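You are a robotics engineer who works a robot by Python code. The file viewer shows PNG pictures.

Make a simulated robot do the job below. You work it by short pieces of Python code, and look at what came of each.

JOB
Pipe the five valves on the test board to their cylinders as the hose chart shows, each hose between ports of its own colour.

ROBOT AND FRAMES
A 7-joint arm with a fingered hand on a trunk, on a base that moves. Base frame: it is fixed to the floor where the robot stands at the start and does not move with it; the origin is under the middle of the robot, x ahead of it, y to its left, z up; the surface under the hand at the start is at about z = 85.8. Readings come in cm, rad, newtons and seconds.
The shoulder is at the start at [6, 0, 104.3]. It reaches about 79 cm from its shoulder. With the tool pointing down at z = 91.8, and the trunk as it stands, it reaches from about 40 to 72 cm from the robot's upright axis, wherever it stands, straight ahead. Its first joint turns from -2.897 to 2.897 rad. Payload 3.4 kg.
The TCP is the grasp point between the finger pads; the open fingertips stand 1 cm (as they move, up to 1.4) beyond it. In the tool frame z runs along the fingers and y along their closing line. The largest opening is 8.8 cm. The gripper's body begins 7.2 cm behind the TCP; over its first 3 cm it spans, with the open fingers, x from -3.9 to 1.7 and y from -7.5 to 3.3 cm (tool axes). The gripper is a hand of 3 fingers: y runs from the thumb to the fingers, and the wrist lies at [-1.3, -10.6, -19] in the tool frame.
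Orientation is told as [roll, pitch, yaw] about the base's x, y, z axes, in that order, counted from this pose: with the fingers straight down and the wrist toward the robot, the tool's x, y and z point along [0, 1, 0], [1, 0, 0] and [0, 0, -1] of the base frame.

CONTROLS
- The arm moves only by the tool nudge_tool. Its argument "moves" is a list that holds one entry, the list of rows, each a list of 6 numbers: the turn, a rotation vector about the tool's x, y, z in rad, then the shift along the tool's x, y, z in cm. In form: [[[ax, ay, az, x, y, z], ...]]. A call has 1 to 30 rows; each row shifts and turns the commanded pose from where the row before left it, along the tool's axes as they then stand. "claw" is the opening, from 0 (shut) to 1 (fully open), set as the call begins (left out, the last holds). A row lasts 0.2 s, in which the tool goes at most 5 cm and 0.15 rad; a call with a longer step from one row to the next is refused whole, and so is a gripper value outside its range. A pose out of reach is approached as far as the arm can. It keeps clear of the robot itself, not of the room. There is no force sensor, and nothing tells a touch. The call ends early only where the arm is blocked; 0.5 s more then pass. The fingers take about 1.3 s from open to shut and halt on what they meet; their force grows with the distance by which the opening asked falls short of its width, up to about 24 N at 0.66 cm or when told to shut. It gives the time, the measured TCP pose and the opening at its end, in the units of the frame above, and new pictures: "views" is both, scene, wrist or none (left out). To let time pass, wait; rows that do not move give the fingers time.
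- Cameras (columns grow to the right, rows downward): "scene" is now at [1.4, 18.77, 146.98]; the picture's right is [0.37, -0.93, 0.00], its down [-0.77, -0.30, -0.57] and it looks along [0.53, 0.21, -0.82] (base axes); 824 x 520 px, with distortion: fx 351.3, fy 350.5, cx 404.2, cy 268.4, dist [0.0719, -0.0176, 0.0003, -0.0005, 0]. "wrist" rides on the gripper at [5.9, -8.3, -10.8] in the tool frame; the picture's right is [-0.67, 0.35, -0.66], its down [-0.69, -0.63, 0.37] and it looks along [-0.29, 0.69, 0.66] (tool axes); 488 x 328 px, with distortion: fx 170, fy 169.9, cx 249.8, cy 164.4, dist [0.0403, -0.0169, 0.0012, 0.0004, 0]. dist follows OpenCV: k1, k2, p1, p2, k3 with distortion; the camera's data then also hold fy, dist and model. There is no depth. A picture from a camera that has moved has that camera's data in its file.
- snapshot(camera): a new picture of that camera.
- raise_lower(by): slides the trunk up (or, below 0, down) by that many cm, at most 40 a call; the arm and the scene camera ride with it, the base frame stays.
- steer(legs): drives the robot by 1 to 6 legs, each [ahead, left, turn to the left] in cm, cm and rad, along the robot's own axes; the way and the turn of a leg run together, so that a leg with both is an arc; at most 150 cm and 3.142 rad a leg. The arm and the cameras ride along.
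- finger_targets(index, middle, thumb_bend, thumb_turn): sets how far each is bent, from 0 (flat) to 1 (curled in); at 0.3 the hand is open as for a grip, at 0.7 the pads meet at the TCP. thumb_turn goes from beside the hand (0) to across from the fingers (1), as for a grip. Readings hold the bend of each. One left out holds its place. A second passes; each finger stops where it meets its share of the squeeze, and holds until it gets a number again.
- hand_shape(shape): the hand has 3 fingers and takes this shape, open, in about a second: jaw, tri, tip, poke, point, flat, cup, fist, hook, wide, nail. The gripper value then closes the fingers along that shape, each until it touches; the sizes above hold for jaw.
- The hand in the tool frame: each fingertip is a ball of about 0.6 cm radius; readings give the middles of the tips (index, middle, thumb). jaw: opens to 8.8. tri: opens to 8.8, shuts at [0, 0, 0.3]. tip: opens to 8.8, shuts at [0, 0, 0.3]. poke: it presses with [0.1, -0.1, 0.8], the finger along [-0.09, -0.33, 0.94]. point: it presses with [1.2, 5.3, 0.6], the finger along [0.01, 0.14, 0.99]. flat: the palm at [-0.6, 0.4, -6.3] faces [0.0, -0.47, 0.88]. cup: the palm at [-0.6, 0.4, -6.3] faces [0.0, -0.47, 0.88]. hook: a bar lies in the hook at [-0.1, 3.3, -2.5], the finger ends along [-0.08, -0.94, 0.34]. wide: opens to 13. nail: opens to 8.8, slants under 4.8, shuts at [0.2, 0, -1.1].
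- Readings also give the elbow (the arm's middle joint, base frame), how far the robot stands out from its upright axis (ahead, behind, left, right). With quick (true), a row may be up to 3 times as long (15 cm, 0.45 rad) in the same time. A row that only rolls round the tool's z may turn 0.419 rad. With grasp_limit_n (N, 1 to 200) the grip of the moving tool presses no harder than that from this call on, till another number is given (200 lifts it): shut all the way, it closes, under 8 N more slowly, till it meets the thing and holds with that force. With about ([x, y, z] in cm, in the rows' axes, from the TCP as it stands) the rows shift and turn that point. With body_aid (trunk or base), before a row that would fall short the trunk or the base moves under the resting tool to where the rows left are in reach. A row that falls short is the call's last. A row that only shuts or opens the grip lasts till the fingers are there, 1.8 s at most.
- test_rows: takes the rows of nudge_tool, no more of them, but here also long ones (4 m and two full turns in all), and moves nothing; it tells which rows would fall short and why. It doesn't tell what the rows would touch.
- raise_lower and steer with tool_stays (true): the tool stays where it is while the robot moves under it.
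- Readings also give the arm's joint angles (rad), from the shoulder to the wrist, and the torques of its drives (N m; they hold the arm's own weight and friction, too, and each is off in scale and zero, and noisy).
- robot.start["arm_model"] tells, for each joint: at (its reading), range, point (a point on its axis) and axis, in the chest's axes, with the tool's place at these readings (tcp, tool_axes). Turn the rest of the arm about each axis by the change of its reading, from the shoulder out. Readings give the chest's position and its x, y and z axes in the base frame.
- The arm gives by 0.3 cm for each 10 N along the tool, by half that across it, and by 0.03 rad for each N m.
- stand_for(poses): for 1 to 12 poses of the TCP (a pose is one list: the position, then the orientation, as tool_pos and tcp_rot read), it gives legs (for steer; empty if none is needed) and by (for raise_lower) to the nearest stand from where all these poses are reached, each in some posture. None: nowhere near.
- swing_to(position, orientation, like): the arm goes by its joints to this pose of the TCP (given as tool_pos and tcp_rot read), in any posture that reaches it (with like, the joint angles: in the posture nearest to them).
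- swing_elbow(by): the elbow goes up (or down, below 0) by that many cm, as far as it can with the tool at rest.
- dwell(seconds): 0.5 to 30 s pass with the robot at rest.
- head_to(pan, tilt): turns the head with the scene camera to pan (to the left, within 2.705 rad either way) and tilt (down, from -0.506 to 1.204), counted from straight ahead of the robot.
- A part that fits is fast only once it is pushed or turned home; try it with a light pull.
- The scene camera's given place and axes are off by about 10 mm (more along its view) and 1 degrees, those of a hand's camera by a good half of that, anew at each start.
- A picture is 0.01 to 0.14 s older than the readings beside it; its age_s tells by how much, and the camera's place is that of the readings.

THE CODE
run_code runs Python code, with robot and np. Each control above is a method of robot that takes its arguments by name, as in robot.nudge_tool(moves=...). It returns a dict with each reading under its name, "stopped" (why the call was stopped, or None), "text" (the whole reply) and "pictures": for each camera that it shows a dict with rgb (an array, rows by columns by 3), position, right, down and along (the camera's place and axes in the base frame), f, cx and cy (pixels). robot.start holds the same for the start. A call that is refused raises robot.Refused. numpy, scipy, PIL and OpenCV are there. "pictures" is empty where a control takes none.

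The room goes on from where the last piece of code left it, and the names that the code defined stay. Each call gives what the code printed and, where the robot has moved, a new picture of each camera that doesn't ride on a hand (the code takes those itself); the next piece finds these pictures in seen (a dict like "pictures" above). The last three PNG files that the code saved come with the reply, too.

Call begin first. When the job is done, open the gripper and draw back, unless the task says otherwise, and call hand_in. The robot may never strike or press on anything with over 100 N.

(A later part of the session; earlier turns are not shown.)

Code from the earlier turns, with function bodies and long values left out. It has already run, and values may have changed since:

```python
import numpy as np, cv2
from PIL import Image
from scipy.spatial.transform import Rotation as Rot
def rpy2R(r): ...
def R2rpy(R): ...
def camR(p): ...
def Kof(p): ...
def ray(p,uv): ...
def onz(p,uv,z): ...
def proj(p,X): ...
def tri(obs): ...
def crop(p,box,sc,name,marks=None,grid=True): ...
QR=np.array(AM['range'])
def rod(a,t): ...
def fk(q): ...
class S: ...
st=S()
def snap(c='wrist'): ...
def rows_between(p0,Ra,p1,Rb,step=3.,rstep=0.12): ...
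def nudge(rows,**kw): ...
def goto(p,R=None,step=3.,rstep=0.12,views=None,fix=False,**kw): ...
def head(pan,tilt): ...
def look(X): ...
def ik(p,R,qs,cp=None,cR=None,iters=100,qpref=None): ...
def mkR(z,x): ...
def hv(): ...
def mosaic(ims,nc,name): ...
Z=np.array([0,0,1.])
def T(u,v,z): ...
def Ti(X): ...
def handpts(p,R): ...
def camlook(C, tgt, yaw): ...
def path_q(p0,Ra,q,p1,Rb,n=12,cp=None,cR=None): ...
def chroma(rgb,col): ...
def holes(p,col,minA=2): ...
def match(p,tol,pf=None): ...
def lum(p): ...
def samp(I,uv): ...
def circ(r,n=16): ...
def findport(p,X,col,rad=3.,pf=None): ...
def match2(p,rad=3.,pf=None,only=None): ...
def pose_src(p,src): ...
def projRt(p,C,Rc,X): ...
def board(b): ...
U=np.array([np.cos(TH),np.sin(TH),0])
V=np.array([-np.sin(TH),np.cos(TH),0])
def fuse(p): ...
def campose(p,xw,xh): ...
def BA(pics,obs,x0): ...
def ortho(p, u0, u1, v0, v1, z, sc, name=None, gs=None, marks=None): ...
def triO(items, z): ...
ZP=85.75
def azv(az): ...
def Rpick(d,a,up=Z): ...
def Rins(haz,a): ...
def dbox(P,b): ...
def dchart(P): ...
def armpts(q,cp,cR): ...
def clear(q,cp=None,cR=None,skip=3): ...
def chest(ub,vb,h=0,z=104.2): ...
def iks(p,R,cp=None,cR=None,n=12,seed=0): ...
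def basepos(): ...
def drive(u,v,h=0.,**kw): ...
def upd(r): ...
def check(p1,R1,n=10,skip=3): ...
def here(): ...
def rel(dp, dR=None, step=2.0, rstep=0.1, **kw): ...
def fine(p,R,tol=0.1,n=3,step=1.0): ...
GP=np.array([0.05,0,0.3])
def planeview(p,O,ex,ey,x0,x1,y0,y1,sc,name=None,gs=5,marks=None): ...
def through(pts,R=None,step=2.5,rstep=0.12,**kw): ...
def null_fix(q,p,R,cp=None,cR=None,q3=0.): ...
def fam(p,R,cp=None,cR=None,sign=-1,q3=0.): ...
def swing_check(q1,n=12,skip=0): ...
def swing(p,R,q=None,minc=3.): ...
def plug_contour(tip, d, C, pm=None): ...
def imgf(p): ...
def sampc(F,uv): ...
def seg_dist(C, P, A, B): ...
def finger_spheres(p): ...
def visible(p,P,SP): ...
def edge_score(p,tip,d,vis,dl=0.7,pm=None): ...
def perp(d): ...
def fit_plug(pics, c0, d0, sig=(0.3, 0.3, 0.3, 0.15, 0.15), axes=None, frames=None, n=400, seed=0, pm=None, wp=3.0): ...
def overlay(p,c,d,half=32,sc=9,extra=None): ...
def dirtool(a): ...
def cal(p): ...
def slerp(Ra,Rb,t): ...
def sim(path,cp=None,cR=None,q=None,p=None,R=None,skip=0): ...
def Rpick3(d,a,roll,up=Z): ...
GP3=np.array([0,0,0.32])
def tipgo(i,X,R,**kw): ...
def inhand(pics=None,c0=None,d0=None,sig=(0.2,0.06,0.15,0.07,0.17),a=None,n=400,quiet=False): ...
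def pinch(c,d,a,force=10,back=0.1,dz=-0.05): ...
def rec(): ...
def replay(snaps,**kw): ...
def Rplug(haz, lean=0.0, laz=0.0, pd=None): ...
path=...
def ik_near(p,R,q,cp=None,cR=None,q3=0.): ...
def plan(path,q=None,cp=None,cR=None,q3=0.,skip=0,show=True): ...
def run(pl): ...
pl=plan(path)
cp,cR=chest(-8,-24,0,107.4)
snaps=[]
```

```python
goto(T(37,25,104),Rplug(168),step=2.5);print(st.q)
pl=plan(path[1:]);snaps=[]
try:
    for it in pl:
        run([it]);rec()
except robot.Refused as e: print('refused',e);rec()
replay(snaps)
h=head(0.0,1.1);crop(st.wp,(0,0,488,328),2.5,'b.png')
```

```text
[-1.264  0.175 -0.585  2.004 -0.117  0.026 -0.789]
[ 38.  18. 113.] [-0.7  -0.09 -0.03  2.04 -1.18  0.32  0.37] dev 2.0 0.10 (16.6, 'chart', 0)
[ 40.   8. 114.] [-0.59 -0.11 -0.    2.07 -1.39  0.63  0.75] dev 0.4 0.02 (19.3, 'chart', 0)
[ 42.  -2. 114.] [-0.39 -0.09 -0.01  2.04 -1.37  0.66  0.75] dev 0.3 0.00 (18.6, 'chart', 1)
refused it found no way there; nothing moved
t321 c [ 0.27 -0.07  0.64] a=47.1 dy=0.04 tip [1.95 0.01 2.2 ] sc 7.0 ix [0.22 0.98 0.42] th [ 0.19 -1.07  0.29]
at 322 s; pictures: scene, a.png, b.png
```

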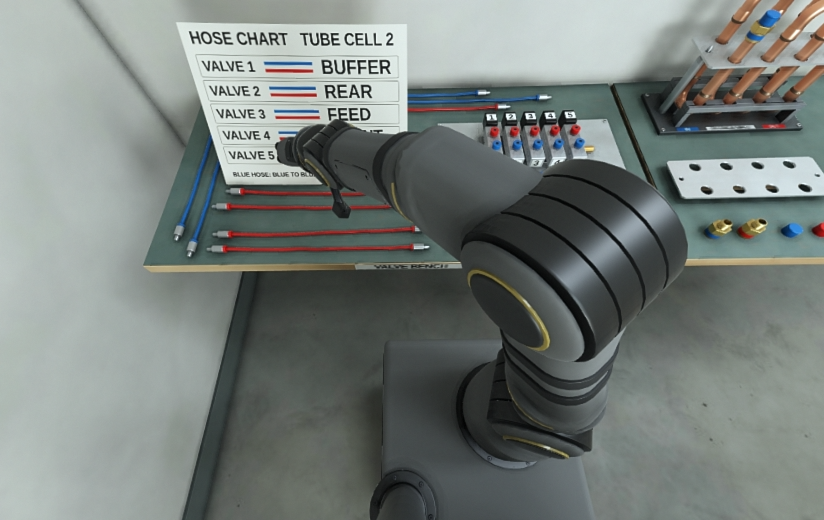

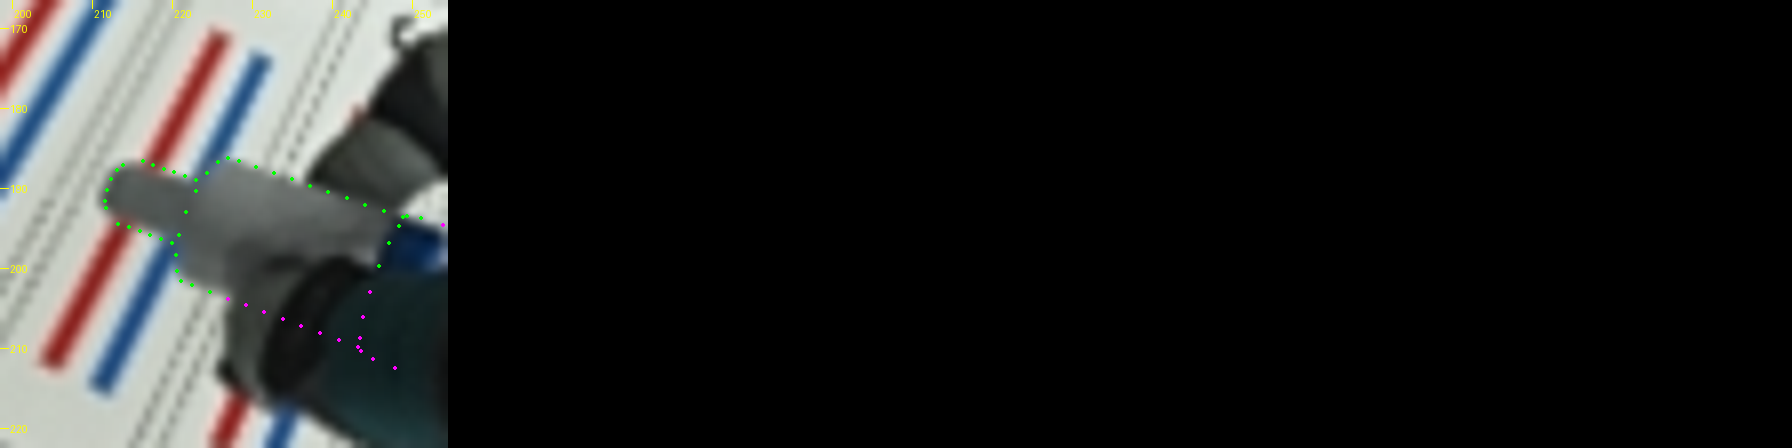

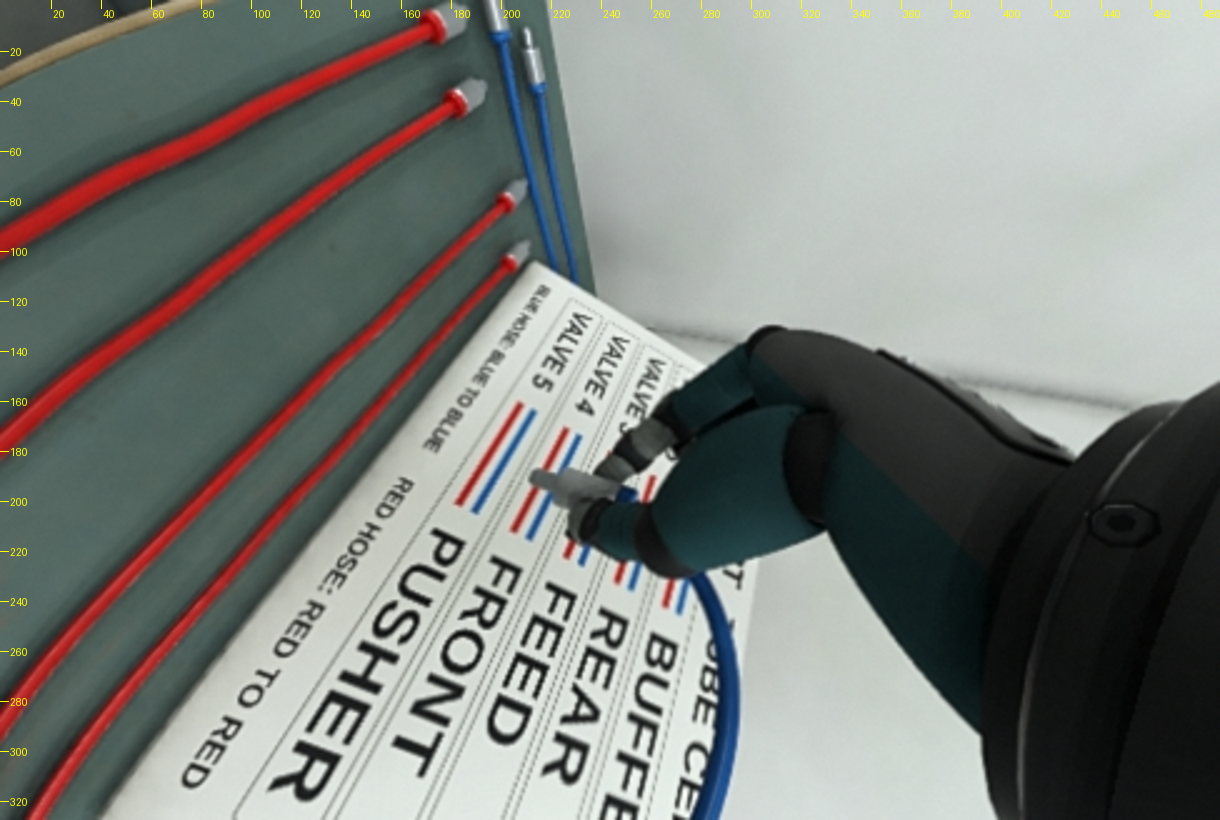

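```python
cp,cR=st.cp-Z*16,st.cR
q=st.q
for k in range(1,9): q,e=ik(st.p,st.R,q,st.cp-Z*2*k,cR)
print(q)
path=[(T(38,18,113),Rplug(160,8,230)),(T(40,8,114),Rplug(135,12,200)),(T(42,-2,114),Rplug(110,12,190))]
q=sim(path,cp,cR,q)
for k in range(1,9): q,e=ik(path[-1][0]-V*2.4*k,path[-1][1],q,cp+(U*2-V*18)*k/8,cR)
cp=cp+U*2-V*18
sim([(T(44,-21.4,100),Rplug(110)),(T(44,-21.4,92),Rplug(110))],cp,cR,q,path[-1][0]-V*19.2,path[-1][1])
```

```text
[-1.356  0.018 -0.649  1.634 -0.138  0.531 -0.844]
[ 38.  18. 113.] [-1.32 -0.16 -0.61  1.57 -0.44  0.65 -0.64] 0.0 (17.2, 'chart', 0)
[ 40.   8. 114.] [-1.1  -0.21 -0.47  1.63 -0.91  0.79 -0.11] 0.0 (19.3, 'chart', 0)
[ 42.  -2. 114.] [-0.98 -0.09 -0.54  1.51 -0.97  0.97  0.09] 0.0 (18.8, 'chart', 1)
[ 44.  -21.4 100. ] [-0.95 -0.03 -0.59  1.81 -0.96  0.81  0.19] 0.0 (7.9, 'valves', 0)
[ 44.  -21.4  92. ] [-0.93  0.05 -0.61  2.   -1.15  0.65  0.49] 0.0 (0.4, 'cyl', 0)
at 322 s; pictures: none, as the robot has not moved
```

```python
upd(robot.raise_lower(by=-16,tool_stays=True));print(st.q,st.cp)
snaps=[];hs=[]
head(0.0,0.8)
for p_,R_ in path:
    goto(p_,R_,step=2,rstep=0.08);rec();hs.append(snap('scene'));print(st.q)
replay(snaps);mosaic([crop(h,(200,60,824,520),1.5,None) for h in hs]+[crop(st.wp,(0,0,488,328),1.9,None)],2,'b.png')
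```

```text
[-1.405  0.017 -0.698  1.632 -0.148  0.527 -0.84 ] [-8.42 -7.86 91.32]
[-1.339 -0.155 -0.637  1.555 -0.422  0.658 -0.653]
[-1.089 -0.201 -0.45   1.632 -0.918  0.782 -0.091]
[-0.941 -0.091 -0.503  1.515 -0.962  0.965  0.084]
t329 c [-0.16 -0.13  0.65] a=21.2 dy=0.00 tip [ 0.68 -0.12  2.8 ] sc 7.5 ix [0.2  0.97 0.46] th [ 0.23 -1.14  0.3 ]
t332 c [-0.27 -0.04  0.13] a=16.7 dy=0.02 tip [0.39 0.01 2.34] sc 4.8 ix [0.02 1.06 0.45] th [ 0.31 -1.11  0.34]
t334 c [-0.21  0.04  0.3 ] a=25.1 dy=-0.03 tip [ 0.76 -0.02  2.38] sc 4.6 ix [0.02 1.06 0.45] th [-0.12 -1.07  0.31]
at 334 s; pictures: scene, a.png, b.png
```

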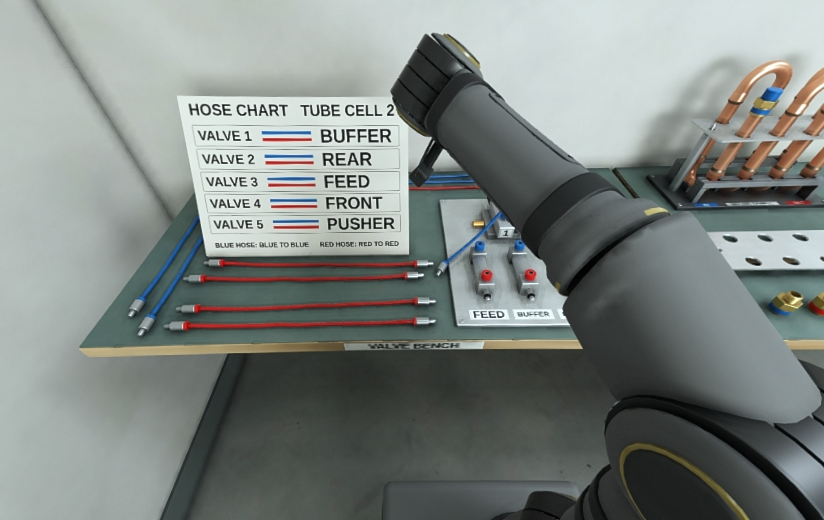

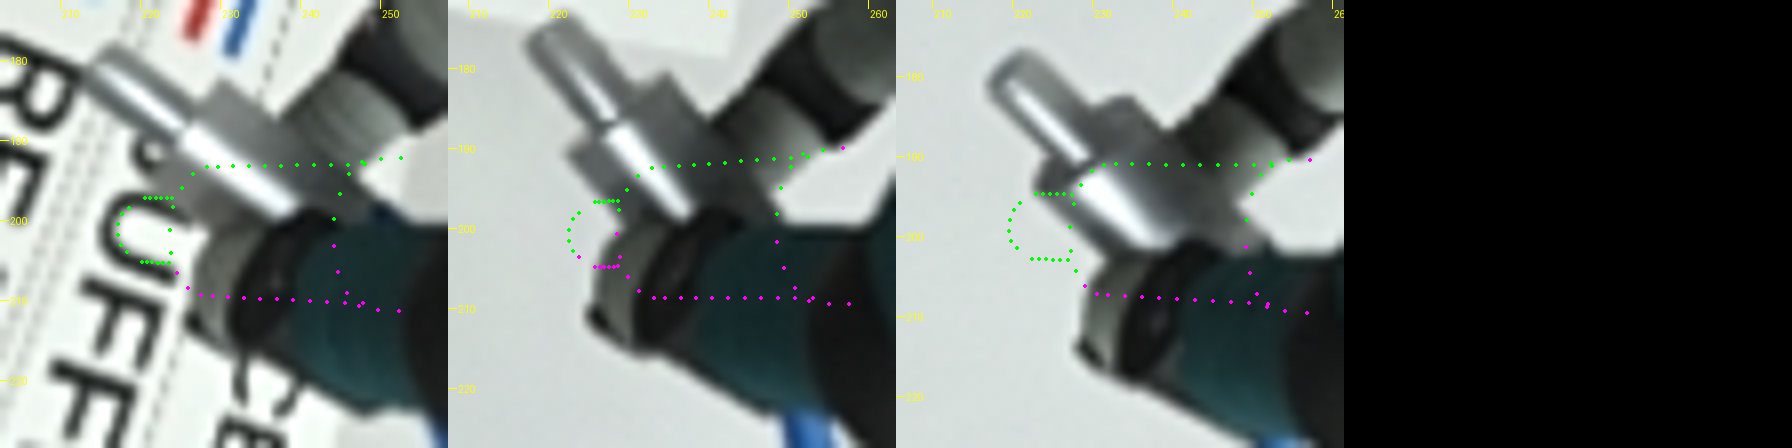

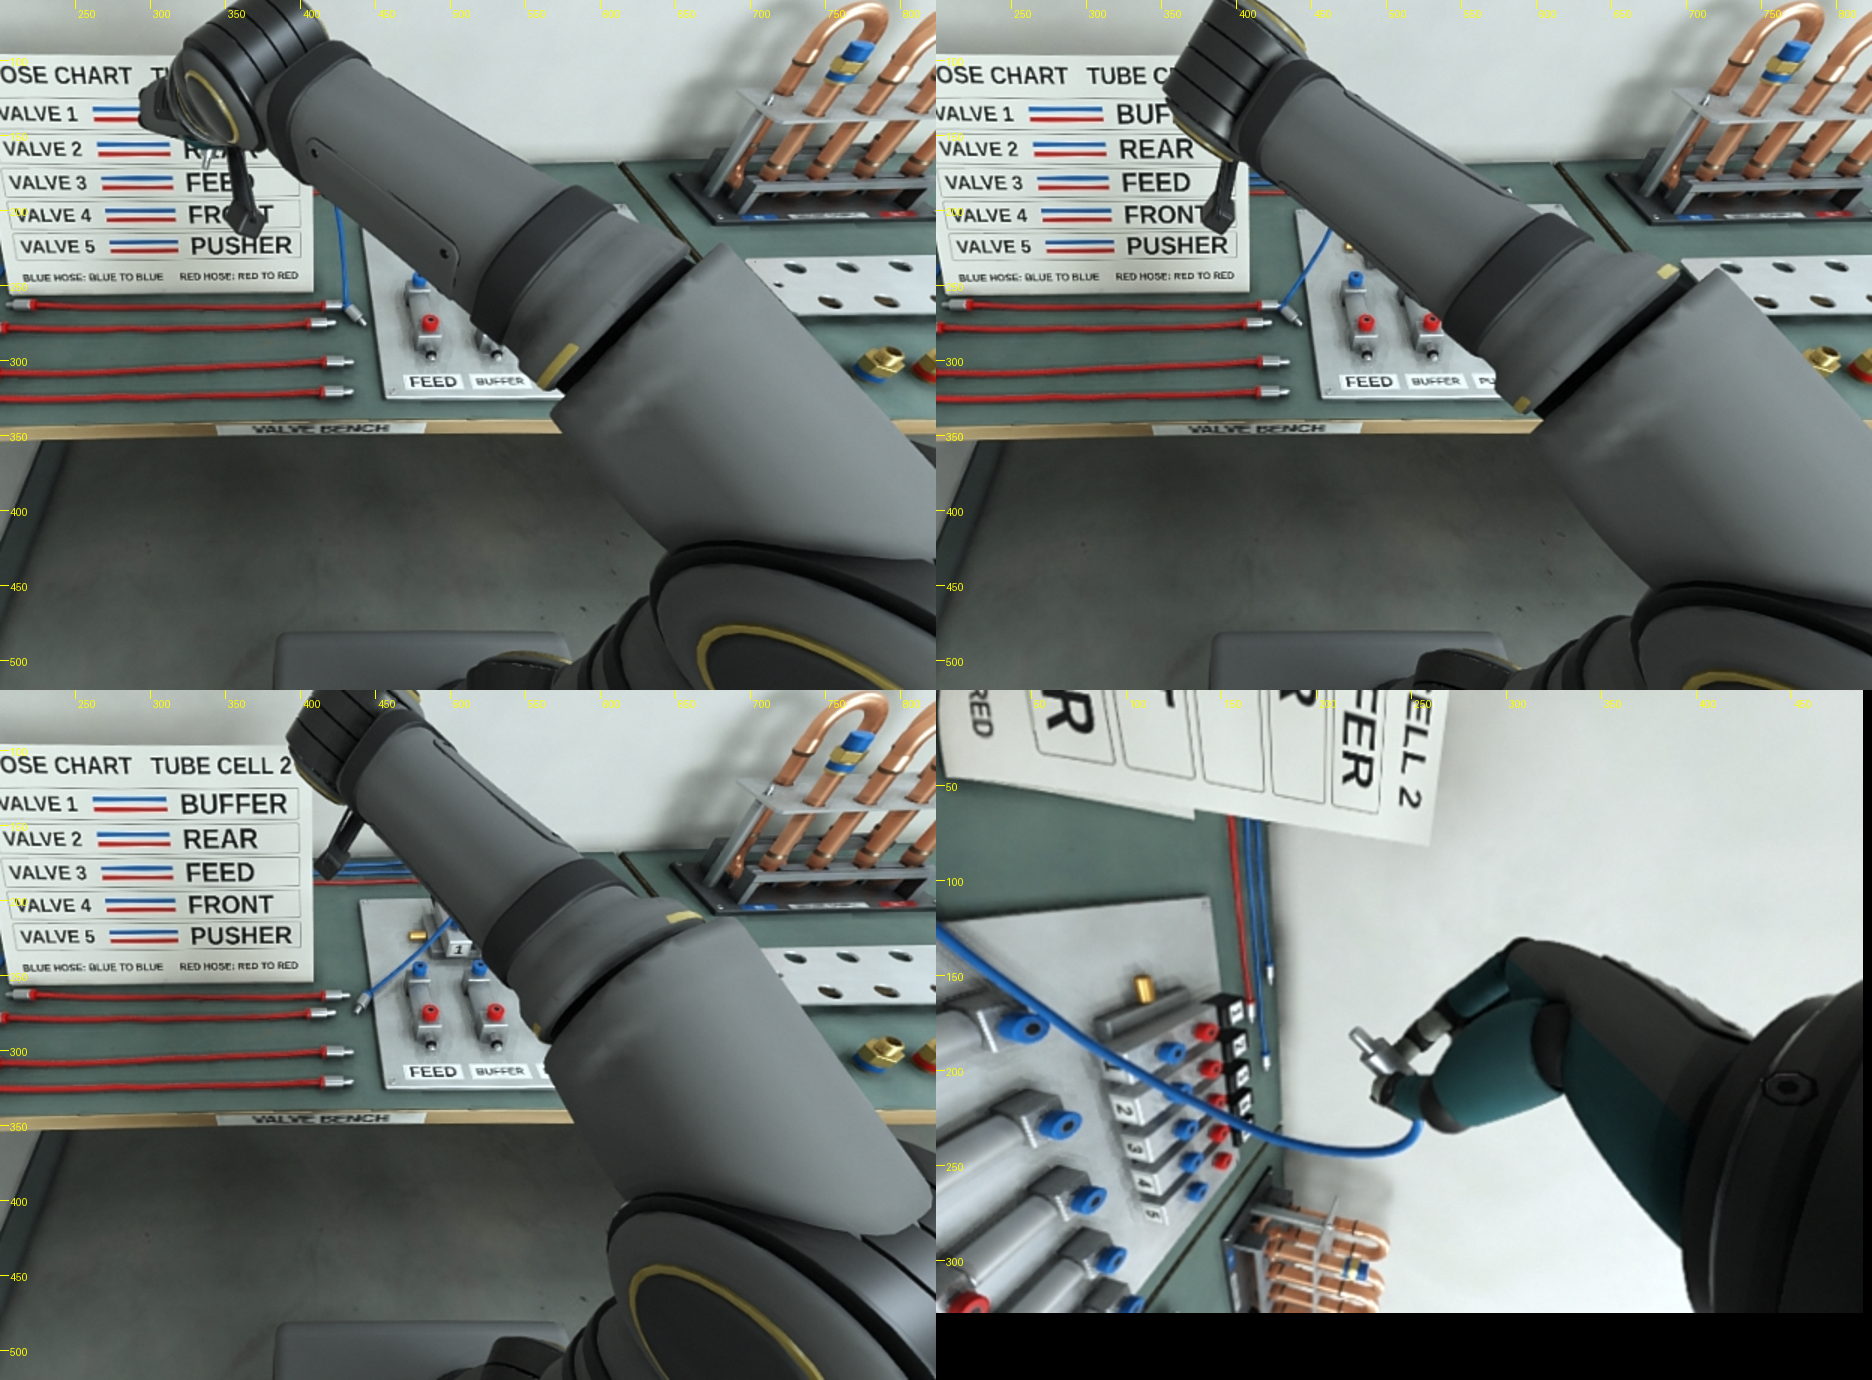

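```python
Rs=st.R.copy();Rv=Rpick(V,85)
path=[(T(35,6,115),slerp(Rs,Rv,0.5)),(T(34,16,113),Rv),(T(36,28,106),Rv)]
q=sim(path)
through(path,step=2.5,rstep=0.1);print(st.q,st.r['fingertips'])
drive(-8,16,tool_stays=True);upd(robot.raise_lower(by=8,tool_stays=True))
path=[(T(36.8,38,98),Rv),(T(36.8,47,89),Rv)];sim(path);through(path,step=2)
h=head(0.05,0.9);here();ims=inhand(a=85,sig=(0.3,0.06,0.2,0.1,0.3));ortho(cal(h),26,50,-6,56,ZP,20,'b.png');mosaic(ims,1,'a.png')
```

```text
[ 35.   6. 115.] [-1.02 -0.06 -0.43  1.27 -0.63  1.33  0.28] 0.0 (19.6, 'chart', 1)
[ 34.  16. 113.] [-1.    0.1  -0.44  1.1  -0.23  1.36  0.58] 0.0 (22.9, 'chart', 1)
[ 36.  28. 106.] [-1.05  0.42 -0.39  0.93 -0.21  1.28  0.77] 0.0 (17.3, 'chart', 1)
[-1.101  0.422 -0.471  0.935 -0.175  1.272  0.75 ] [[0.08, 1.1, 0.47], [-0.68, -0.23, -4.87], [0.19, -1.11, 0.29]]
base [-7.854 15.607 -0.004]
[36.8 38.  98. ] [-1.03  0.03 -0.43  1.93 -0.46  0.64  0.92] 0.0 (11.7, 'table', 0)
[36.8 47.  89. ] [-1.13  0.39 -0.39  1.82 -0.53  0.5   1.23] 0.0 (2.7, 'table', 0)
t350 c [-1.22 -0.1   0.57] a=94.4 dy=0.06 tip [1.07 0.04 0.39] sc 7.9 ix [-0.04  0.93  0.43] th [ 0.15 -1.04  0.29]
at 350 s; pictures: scene, b.png, a.png
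```

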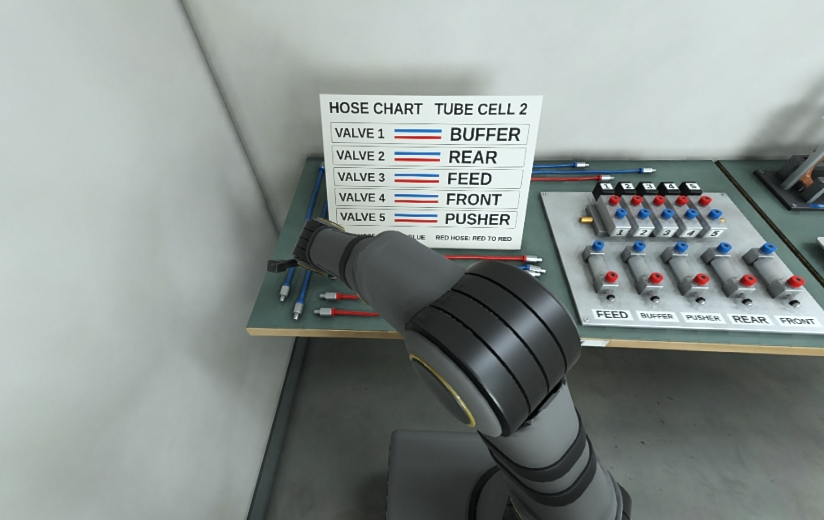

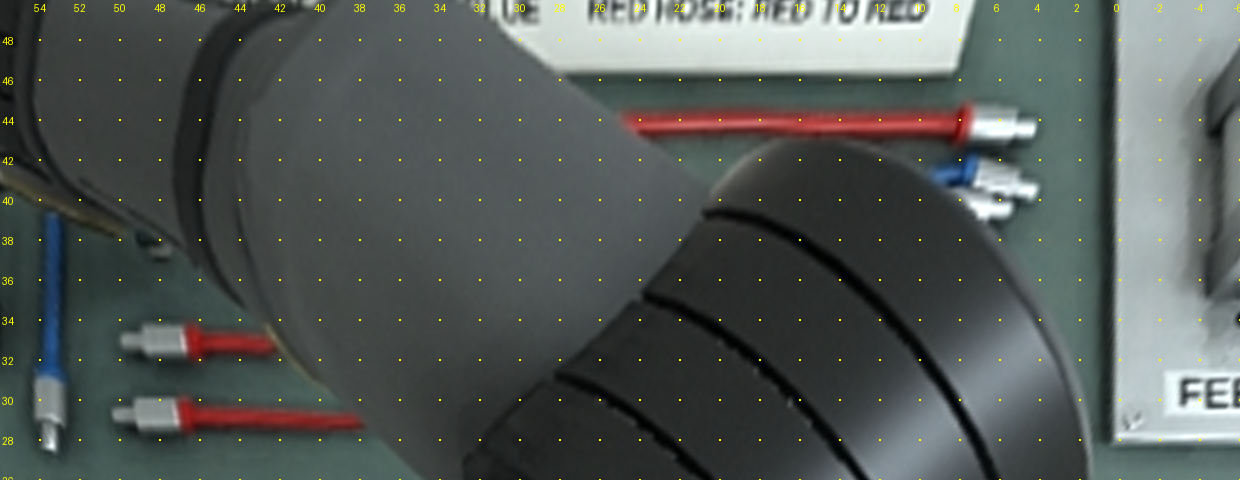

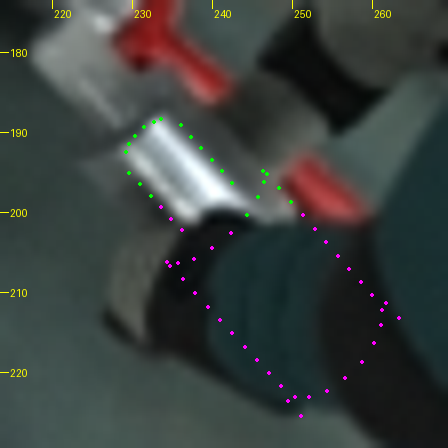

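```python
path=[(T(36.8,42,100),Rv),(T(36.8,33,114),Rv),(T(36.8,25,126),Rv)]
sim(path);through(path,step=2.5);upd(robot.dwell(seconds=1));h1=snap('scene');w1=snap()
path=[(T(36.8,25,121),Rv),(T(36.8,33,114),Rv),(T(36.8,42,102),Rv),(T(36.8,49,90),Rv),(T(36.8,49,87),Rv)]
through(path,step=2);here();print(st.r['fingertips']);h2=snap('scene')
mosaic([crop(h1,(200,0,700,400),1.6,None),crop(h2,(200,0,700,400),1.6,None),crop(w1,(0,0,488,328),1.6,None),crop(st.wp,(0,0,488,328),1.6,None)],2,'a.png')
```

```text
[ 36.8  42.  100. ] [-1.02  0.1  -0.35  1.79 -0.45  0.74  0.96] 0.0 (4.5, 'table', 0)
[ 36.8  33.  114. ] [-0.94 -0.1  -0.43  1.54 -0.3   1.09  0.58] 0.0 (14.7, 'chart', 1)
[ 36.8  25.  126. ] [-0.81  0.04 -0.64  0.98 -0.01  1.48  0.21] 0.01 (22.7, 'chart', 1)
[[0.63, 0.95, 0.36], [-0.68, -0.25, -5.04], [0.13, -1.08, 0.29]]
at 362 s; pictures: scene, a.png
```

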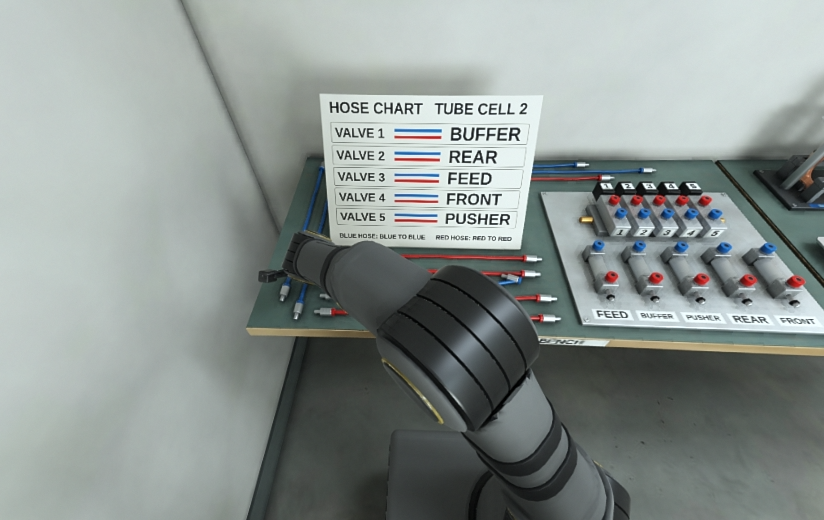

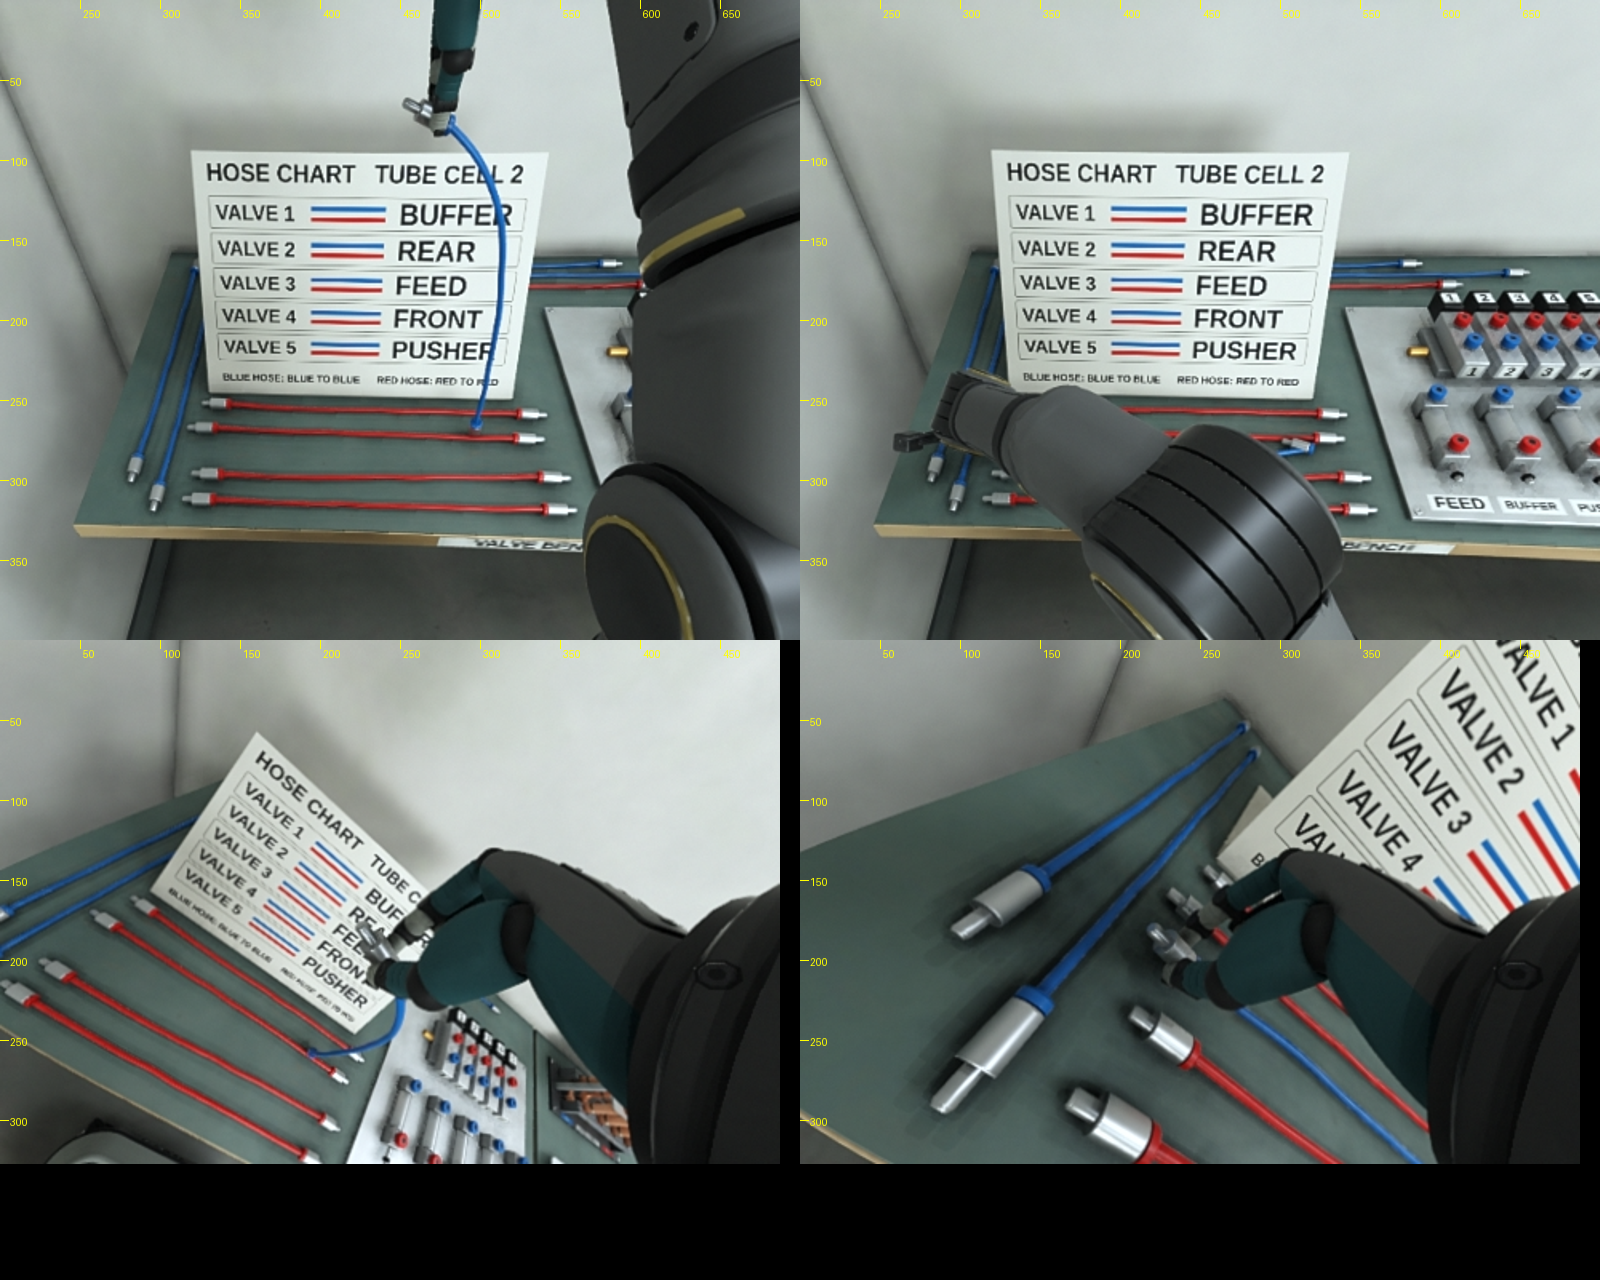

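```python
goto(T(36.8,49,86.2),Rv,step=0.5);nudge([[0]*6]*2,claw=0.27);rel(Z*12,step=3)
goto(T(36,20,100),Rv,step=4);goto(T(36,6,96),Rv,step=4);here();h=snap('scene')
mosaic([ortho(st.wp,28,46,2,22,ZP,36),ortho(cal(h),26,46,20,56,ZP,30)],2,'a.png')
```

```text
at 370 s; pictures: scene
```

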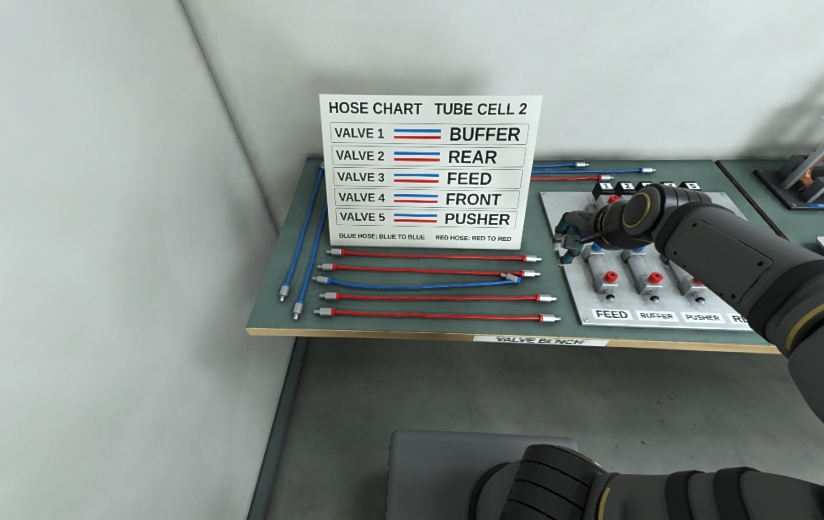

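```python
def mosaic(ims,nc,name):
    rows=[ims[i:i+nc] for i in range(0,len(ims),nc)]
    W=max(sum(i.size[0] for i in r) for r in rows);H=sum(max(i.size[1] for i in r) for r in rows)
    M=Image.new('RGB',(W,H));y=0
    for r in rows:
        x=0
        for i in r: M.paste(i,(x,y));x+=i.size[0]
        y+=max(i.size[1] for i in r)
    k=min(1,1900/W,1900/H)
    if k<1: M=M.resize((int(W*k),int(H*k)),Image.LANCZOS)
    M.save(name)
mosaic([ortho(st.wp,28,46,2,22,ZP,30),ortho(cal(h),28,46,20,56,ZP,30)],2,'a.png')
print(st.q)
```

```text
[-1.031 -0.438 -1.265  2.122 -0.276  0.557 -0.12 ]
at 370 s; pictures: a.png
```

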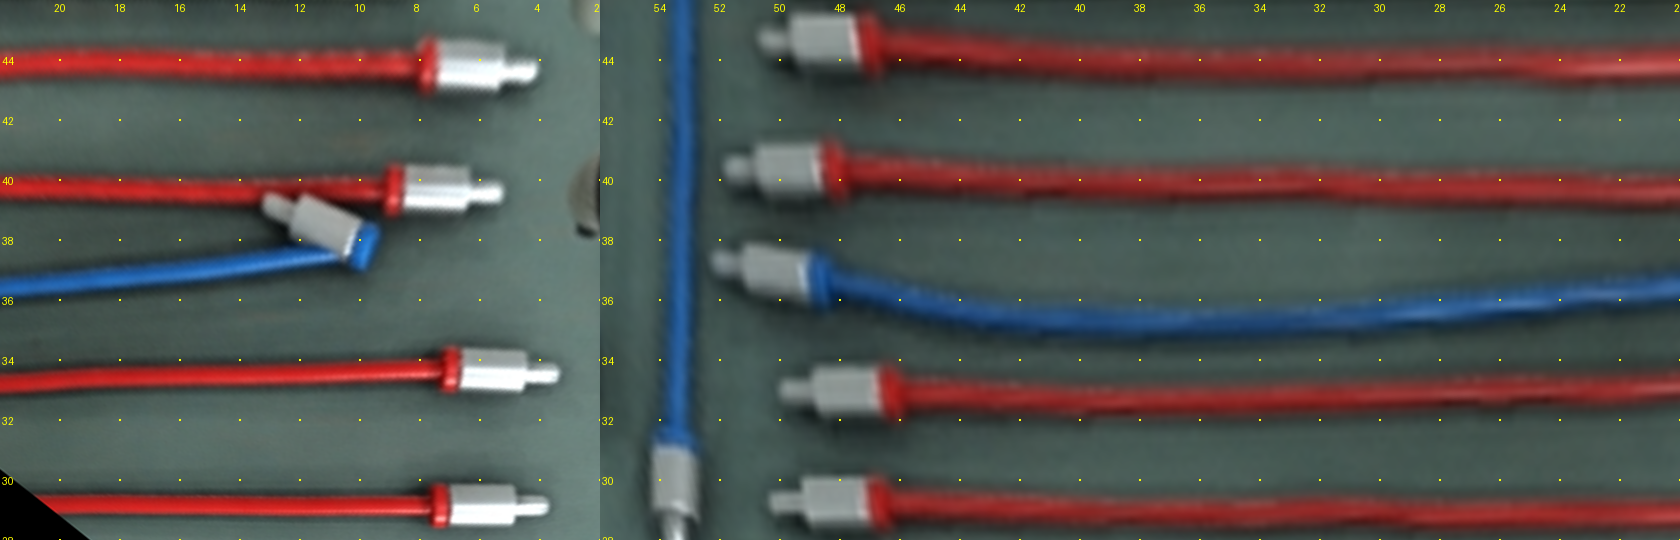

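```python
def locate(c0,d0,sig=(0.4,0.4,0.02,0.15,0.02),pics=None,n=500,show=None):
    c,d,sc=fit_plug(pics or [st.wp],c0,d0,sig,n=n);t=Ti(d);print('plug',Ti(c).round(2),'az %.0f el %.0f'%(np.degrees(np.arctan2(t[1],t[0])),np.degrees(np.arcsin(t[2]))),'sc %.1f'%sc);return c,d
Rp=Rpick(azv(84),72)
goto(T(36,20,108),Rv,step=4)
q=fam(T(37,44,98),Rp);print(q);swing(T(37,44,98),Rp,q)
goto(T(37,45,91),Rp);here();c,d=locate(T(37.05,50,ZP),azv(84));i0=overlay(st.wp,c,d)
Rp=pinch(c,d*[1,1,0],72,force=12);rel(Z*1.5);goto(T(36.8,43.5,ZP+1.5)-Rp@GP,Rp,step=1.5);goto(T(36.8,43.5,ZP+0.1)-Rp@GP,Rp,step=1);nudge([[0]*6]*2,claw=0.27);rel(Z*4)
upd(robot.hand_shape(shape='tri'));nudge([[0]*6],claw=0.27)
Rp=Rpick3(azv(85),58,9);goto(T(36.8,38.5,ZP+5),Rp);here();c,d=locate(T(36.8,43.5,ZP),azv(85));print(st.q)
mosaic([i0,overlay(st.wp,c,d),ortho(st.wp,31,43,37,49,ZP,48)],3,'a.png')
```

```text
goto err [-0.06   0.428  0.23 ] [-0.007  0.004  0.004]
[-0.686  0.088 -0.005  1.901  2.638 -0.54  -1.9  ]
swung [-0.831  0.089 -0.159  1.899  2.663 -0.536 -1.92 ] dq 0.15 (11.7, 'table', 0)
goto err [ 0.296 -0.031  0.17 ] [-0.    -0.    -0.001]
plug [37.   49.9  85.74] az 80 el -0 sc 7.8
pinch err [-0.092 -0.045 -0.041] [-1.058  0.449 -0.286  1.859  2.316 -0.356 -1.318]
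goto err [ 0.052 -0.26   0.21 ] [-0.004  0.002 -0.005]
plug [36.52 43.66 85.75] az 81 el -0 sc 7.4
[-0.454  0.042  0.019  2.36   0.073 -0.216  0.632]
at 395 s; pictures: scene, a.png
```

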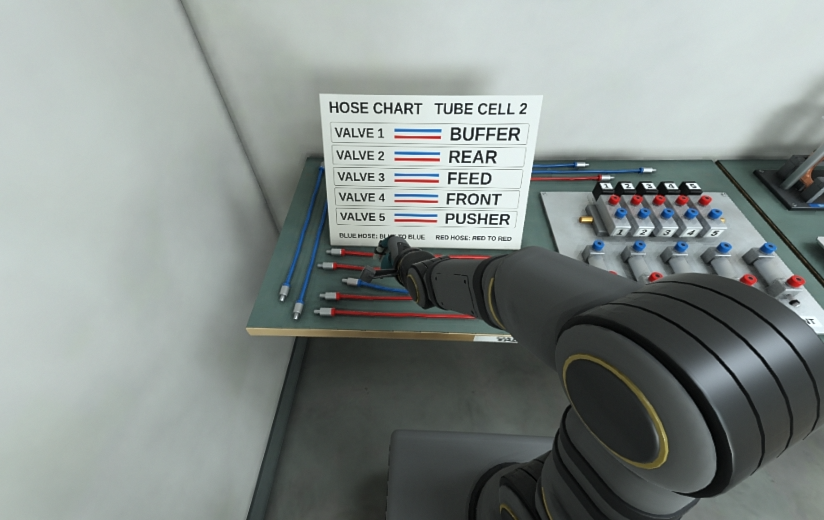

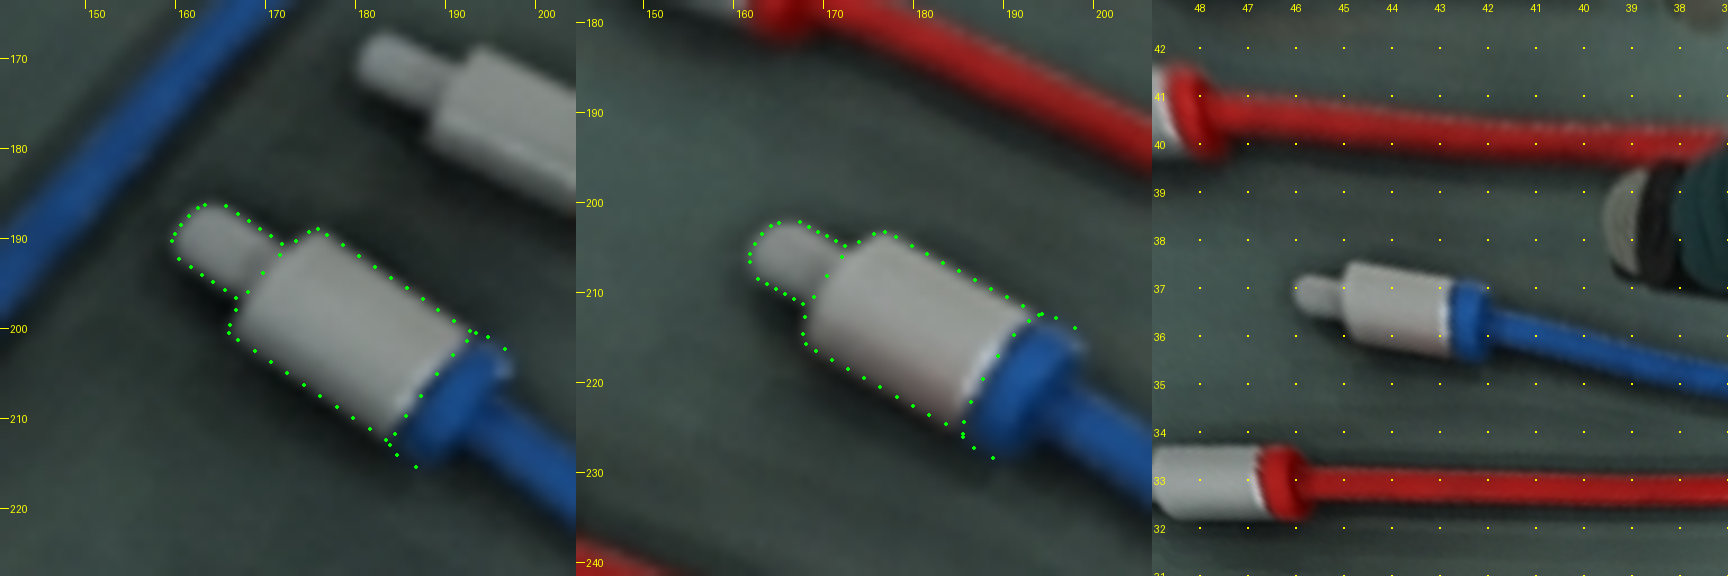

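```python
def inhand(pics=None,c0=None,d0=None,sig=None,a=None,n=300,wide=False):
    pics=pics or [st.wp];t=np.array(st.r['fingertips']);three=t[1][2]>-1.5
    mid=(t[0]+t[2])/2+[0,0,0.15] if not three else np.array([0,((t[0][1]+t[1][1])/2+t[2][1])/2-0.05,0.4])
    if c0 is None: c0=mid
    if d0 is None: d0=st.pd if a is None else dirtool(a)
    sig=sig or (0.15,0.06,0.12,0.07,0.15)
    fr=[p.get('fz',(st.fp,st.fR)) for p in pics];best=None
    a0=np.degrees(np.arctan2(d0[0],d0[2]))
    for da in ([0,-20,20,40] if wide else [0]):
        dd=d0 if da==0 else dirtool(a0+da)
        ay=np.array([0,1.,0]);ay=ay-dd*(ay@dd);ay/=np.linalg.norm(ay)
        r=fit_plug(pics,c0,dd,sig,(ay,np.cross(dd,ay)),fr,n=n,wp=5)
        if best is None or r[2]>best[2]: best=r
    c,d,sc=best;st.pc,st.pd=c,d;st.sc=sc
    print('t%.0f c'%st.r['time_s'],c.round(2),'a=%.1f dy=%.2f'%(np.degrees(np.arctan2(d[0],d[2])),d[1]),'tip',(c+2.3*d).round(2),'sc %.1f'%sc,'|',*[x for x in (t if three else t[[0,2]])])
    return [overlay(p,f[0]+f[1]@c,f[1]@d,*((28,6) if p['cam']=='wrist' else (14,12))) for p,f in zip(pics,fr)]
def held():
    t=np.array(st.r['fingertips']);return t[0][1]-t[2][1]>1.45
def replay(snaps,**kw):
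    ims=[];keep=st.r
    for w,r in snaps: st.r=r;ims+=inhand([w],**kw)
    st.r=keep;mosaic(ims,5,'a.png')
Rp=Rpick3(d*[1,1,0],58,7);X=c-d*0.1+Z*0.17
goto(X+Z*2.5-Rp@GP3,Rp);fine(X+Z*1.3-Rp@GP3,Rp,n=2);print(fine(X-Rp@GP3,Rp,n=2));print(Ti(st.fp+np.array(st.r['fingertips'])@st.fR.T))
snaps=[];st.pd=dirtool(58)
nudge([[0]*6]*2,claw=0.0,grasp_limit_n=200);rec()
rel(Z*1.5,step=0.8);rec()
if held(): upd(robot.dwell(seconds=3));rec()
if held(): rel(Z*5,step=1.5);rec()
if held(): upd(robot.dwell(seconds=3));rec()
replay(snaps)
```

```text
[-0.005 -0.033 -0.129]
[[38.213 43.898 86.664]
 [38.283 42.704 85.896]
 [34.72  43.94  85.978]]
t399 c [ 0.05 -0.24  0.5 ] a=56.0 dy=0.02 tip [ 1.96 -0.2   1.79] sc 8.0 | [0.67 0.86 0.47] [-0.66  0.98  0.34] [ 0.03 -1.24  0.19]
t401 c [0.   0.02 0.31] a=68.6 dy=0.11 tip [2.13 0.28 1.15] sc 3.3 | [0.71 0.33 0.25] [-0.78  0.28  0.01] [ 0.06 -0.21  0.03]
at 401 s; pictures: scene, a.png
```

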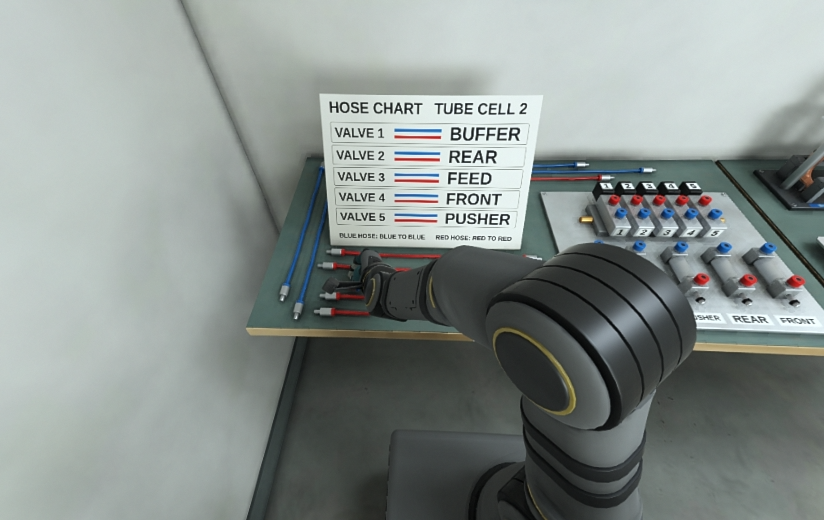

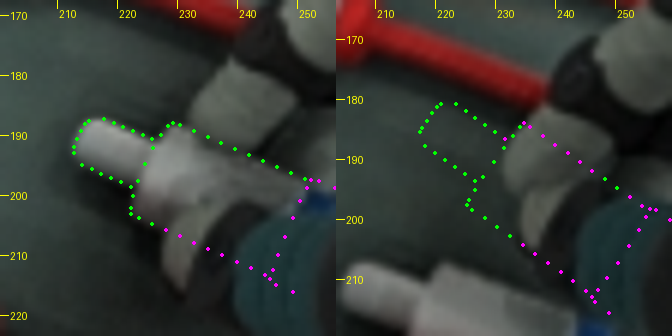

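```python
rel(Z*10,step=3);upd(robot.hand_shape(shape='tip'));nudge([[0]*6],claw=0.27)
Rv=Rpick(V,90)
q=fam(T(40,-4,102),Rv,sign=1);print(q);swing(T(40,-4,102),Rv,q,minc=2);here();h=snap('scene')
mosaic([ortho(st.wp,28,46,-2,18,ZP,30),ortho(cal(h),28,46,16,56,ZP,30)],2,'a.png')
```

```text
[ 0.579  0.13  -0.009  1.673  0.471  0.837 -0.821]
swung [ 0.538  0.133 -0.058  1.669  0.489  0.841 -0.834] dq 0.05 (6.2, 'chart', 1)
at 408 s; pictures: scene, a.png
```

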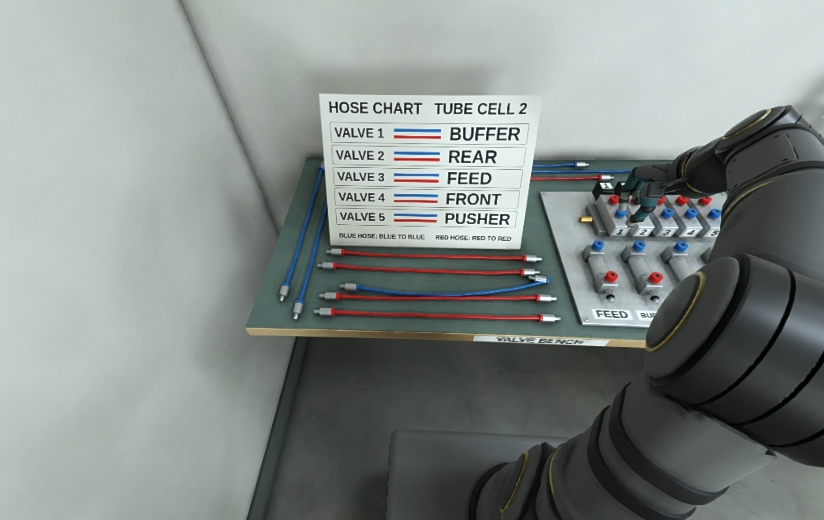

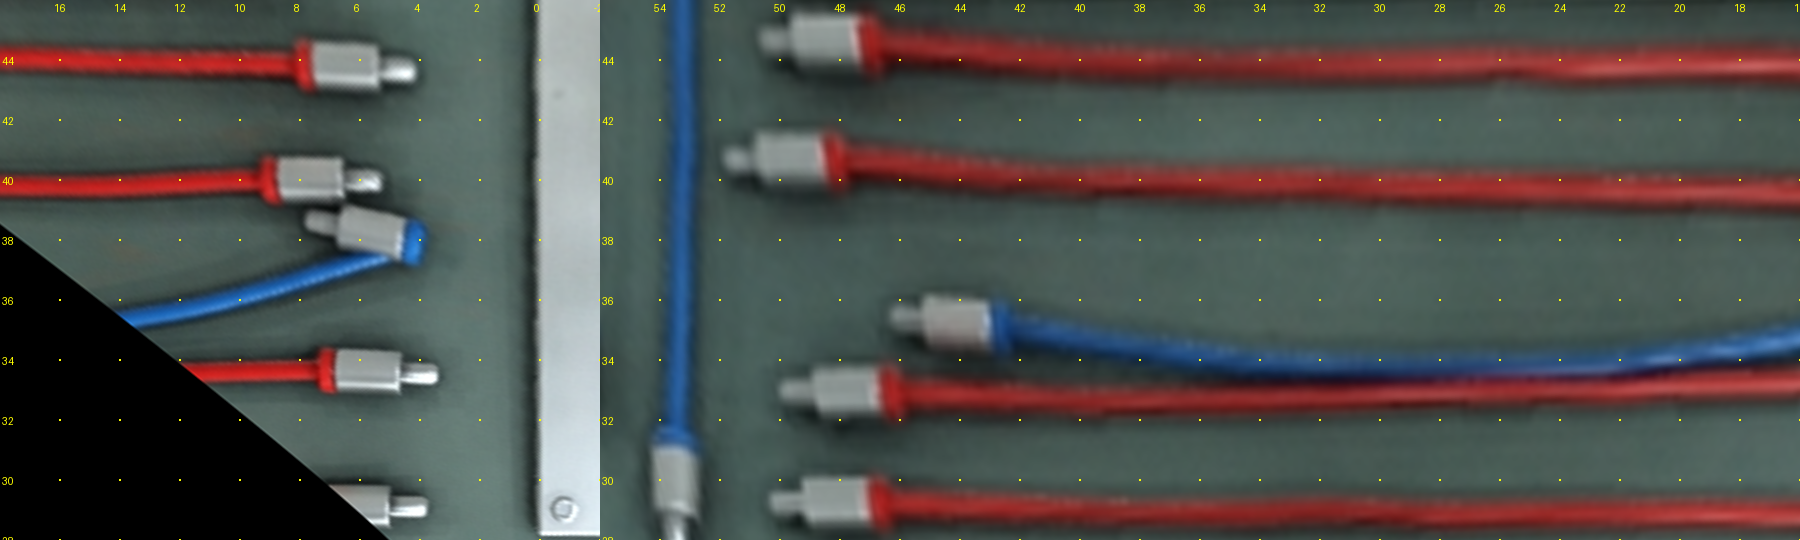

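```python
drive(-6,24)
goto(T(36,22,104),Rv,step=4);goto(T(35.4,39,91),Rv,step=4);here();c,d=locate(T(35.4,44,ZP),azv(86));print(st.q)
Rp=pinch(c,d*[1,1,0],88,force=200);rel(Z*1.5,step=1);snaps=[];rec()
def laypath(u,vc0,vc1,sgn=1,R=None,r=39.,th0=68):
    return [(T(u,vc0+(vc1-vc0)*k+sgn*r*np.cos(np.radians(th0*(1-k))),ZP+1.2*k+r*np.sin(np.radians(th0*(1-k)))),R) for k in np.linspace(0,1,7)]
if held():
    through([T(36.5,40,100),T(36.5,30,115),T(36.5,19,126)],Rv,step=3);rec();h1=snap('scene')
    through([(T(36.5,18.5,123.5),Rv)]+laypath(36.7,8,15.5,1,Rv),step=2.5);rec();h2=head(0.0,0.9)
    replay(snaps,wide=True);mosaic([crop(h1,(250,0,750,400),1.8,None),ortho(cal(h2),26,48,0,30,ZP,30)],2,'b.png')
```

```text
base [-6.26  24.093 -0.001]
plug [35.25 43.83 85.75] az 85 el -0 sc 7.0
[ 0.728 -0.234  1.157  2.279 -0.182  0.38   0.627]
pinch err [-0.005  0.003 -0.351] [ 1.3   -0.372  1.857  2.234 -0.161  0.288  0.915]
at 421 s; pictures: scene
```

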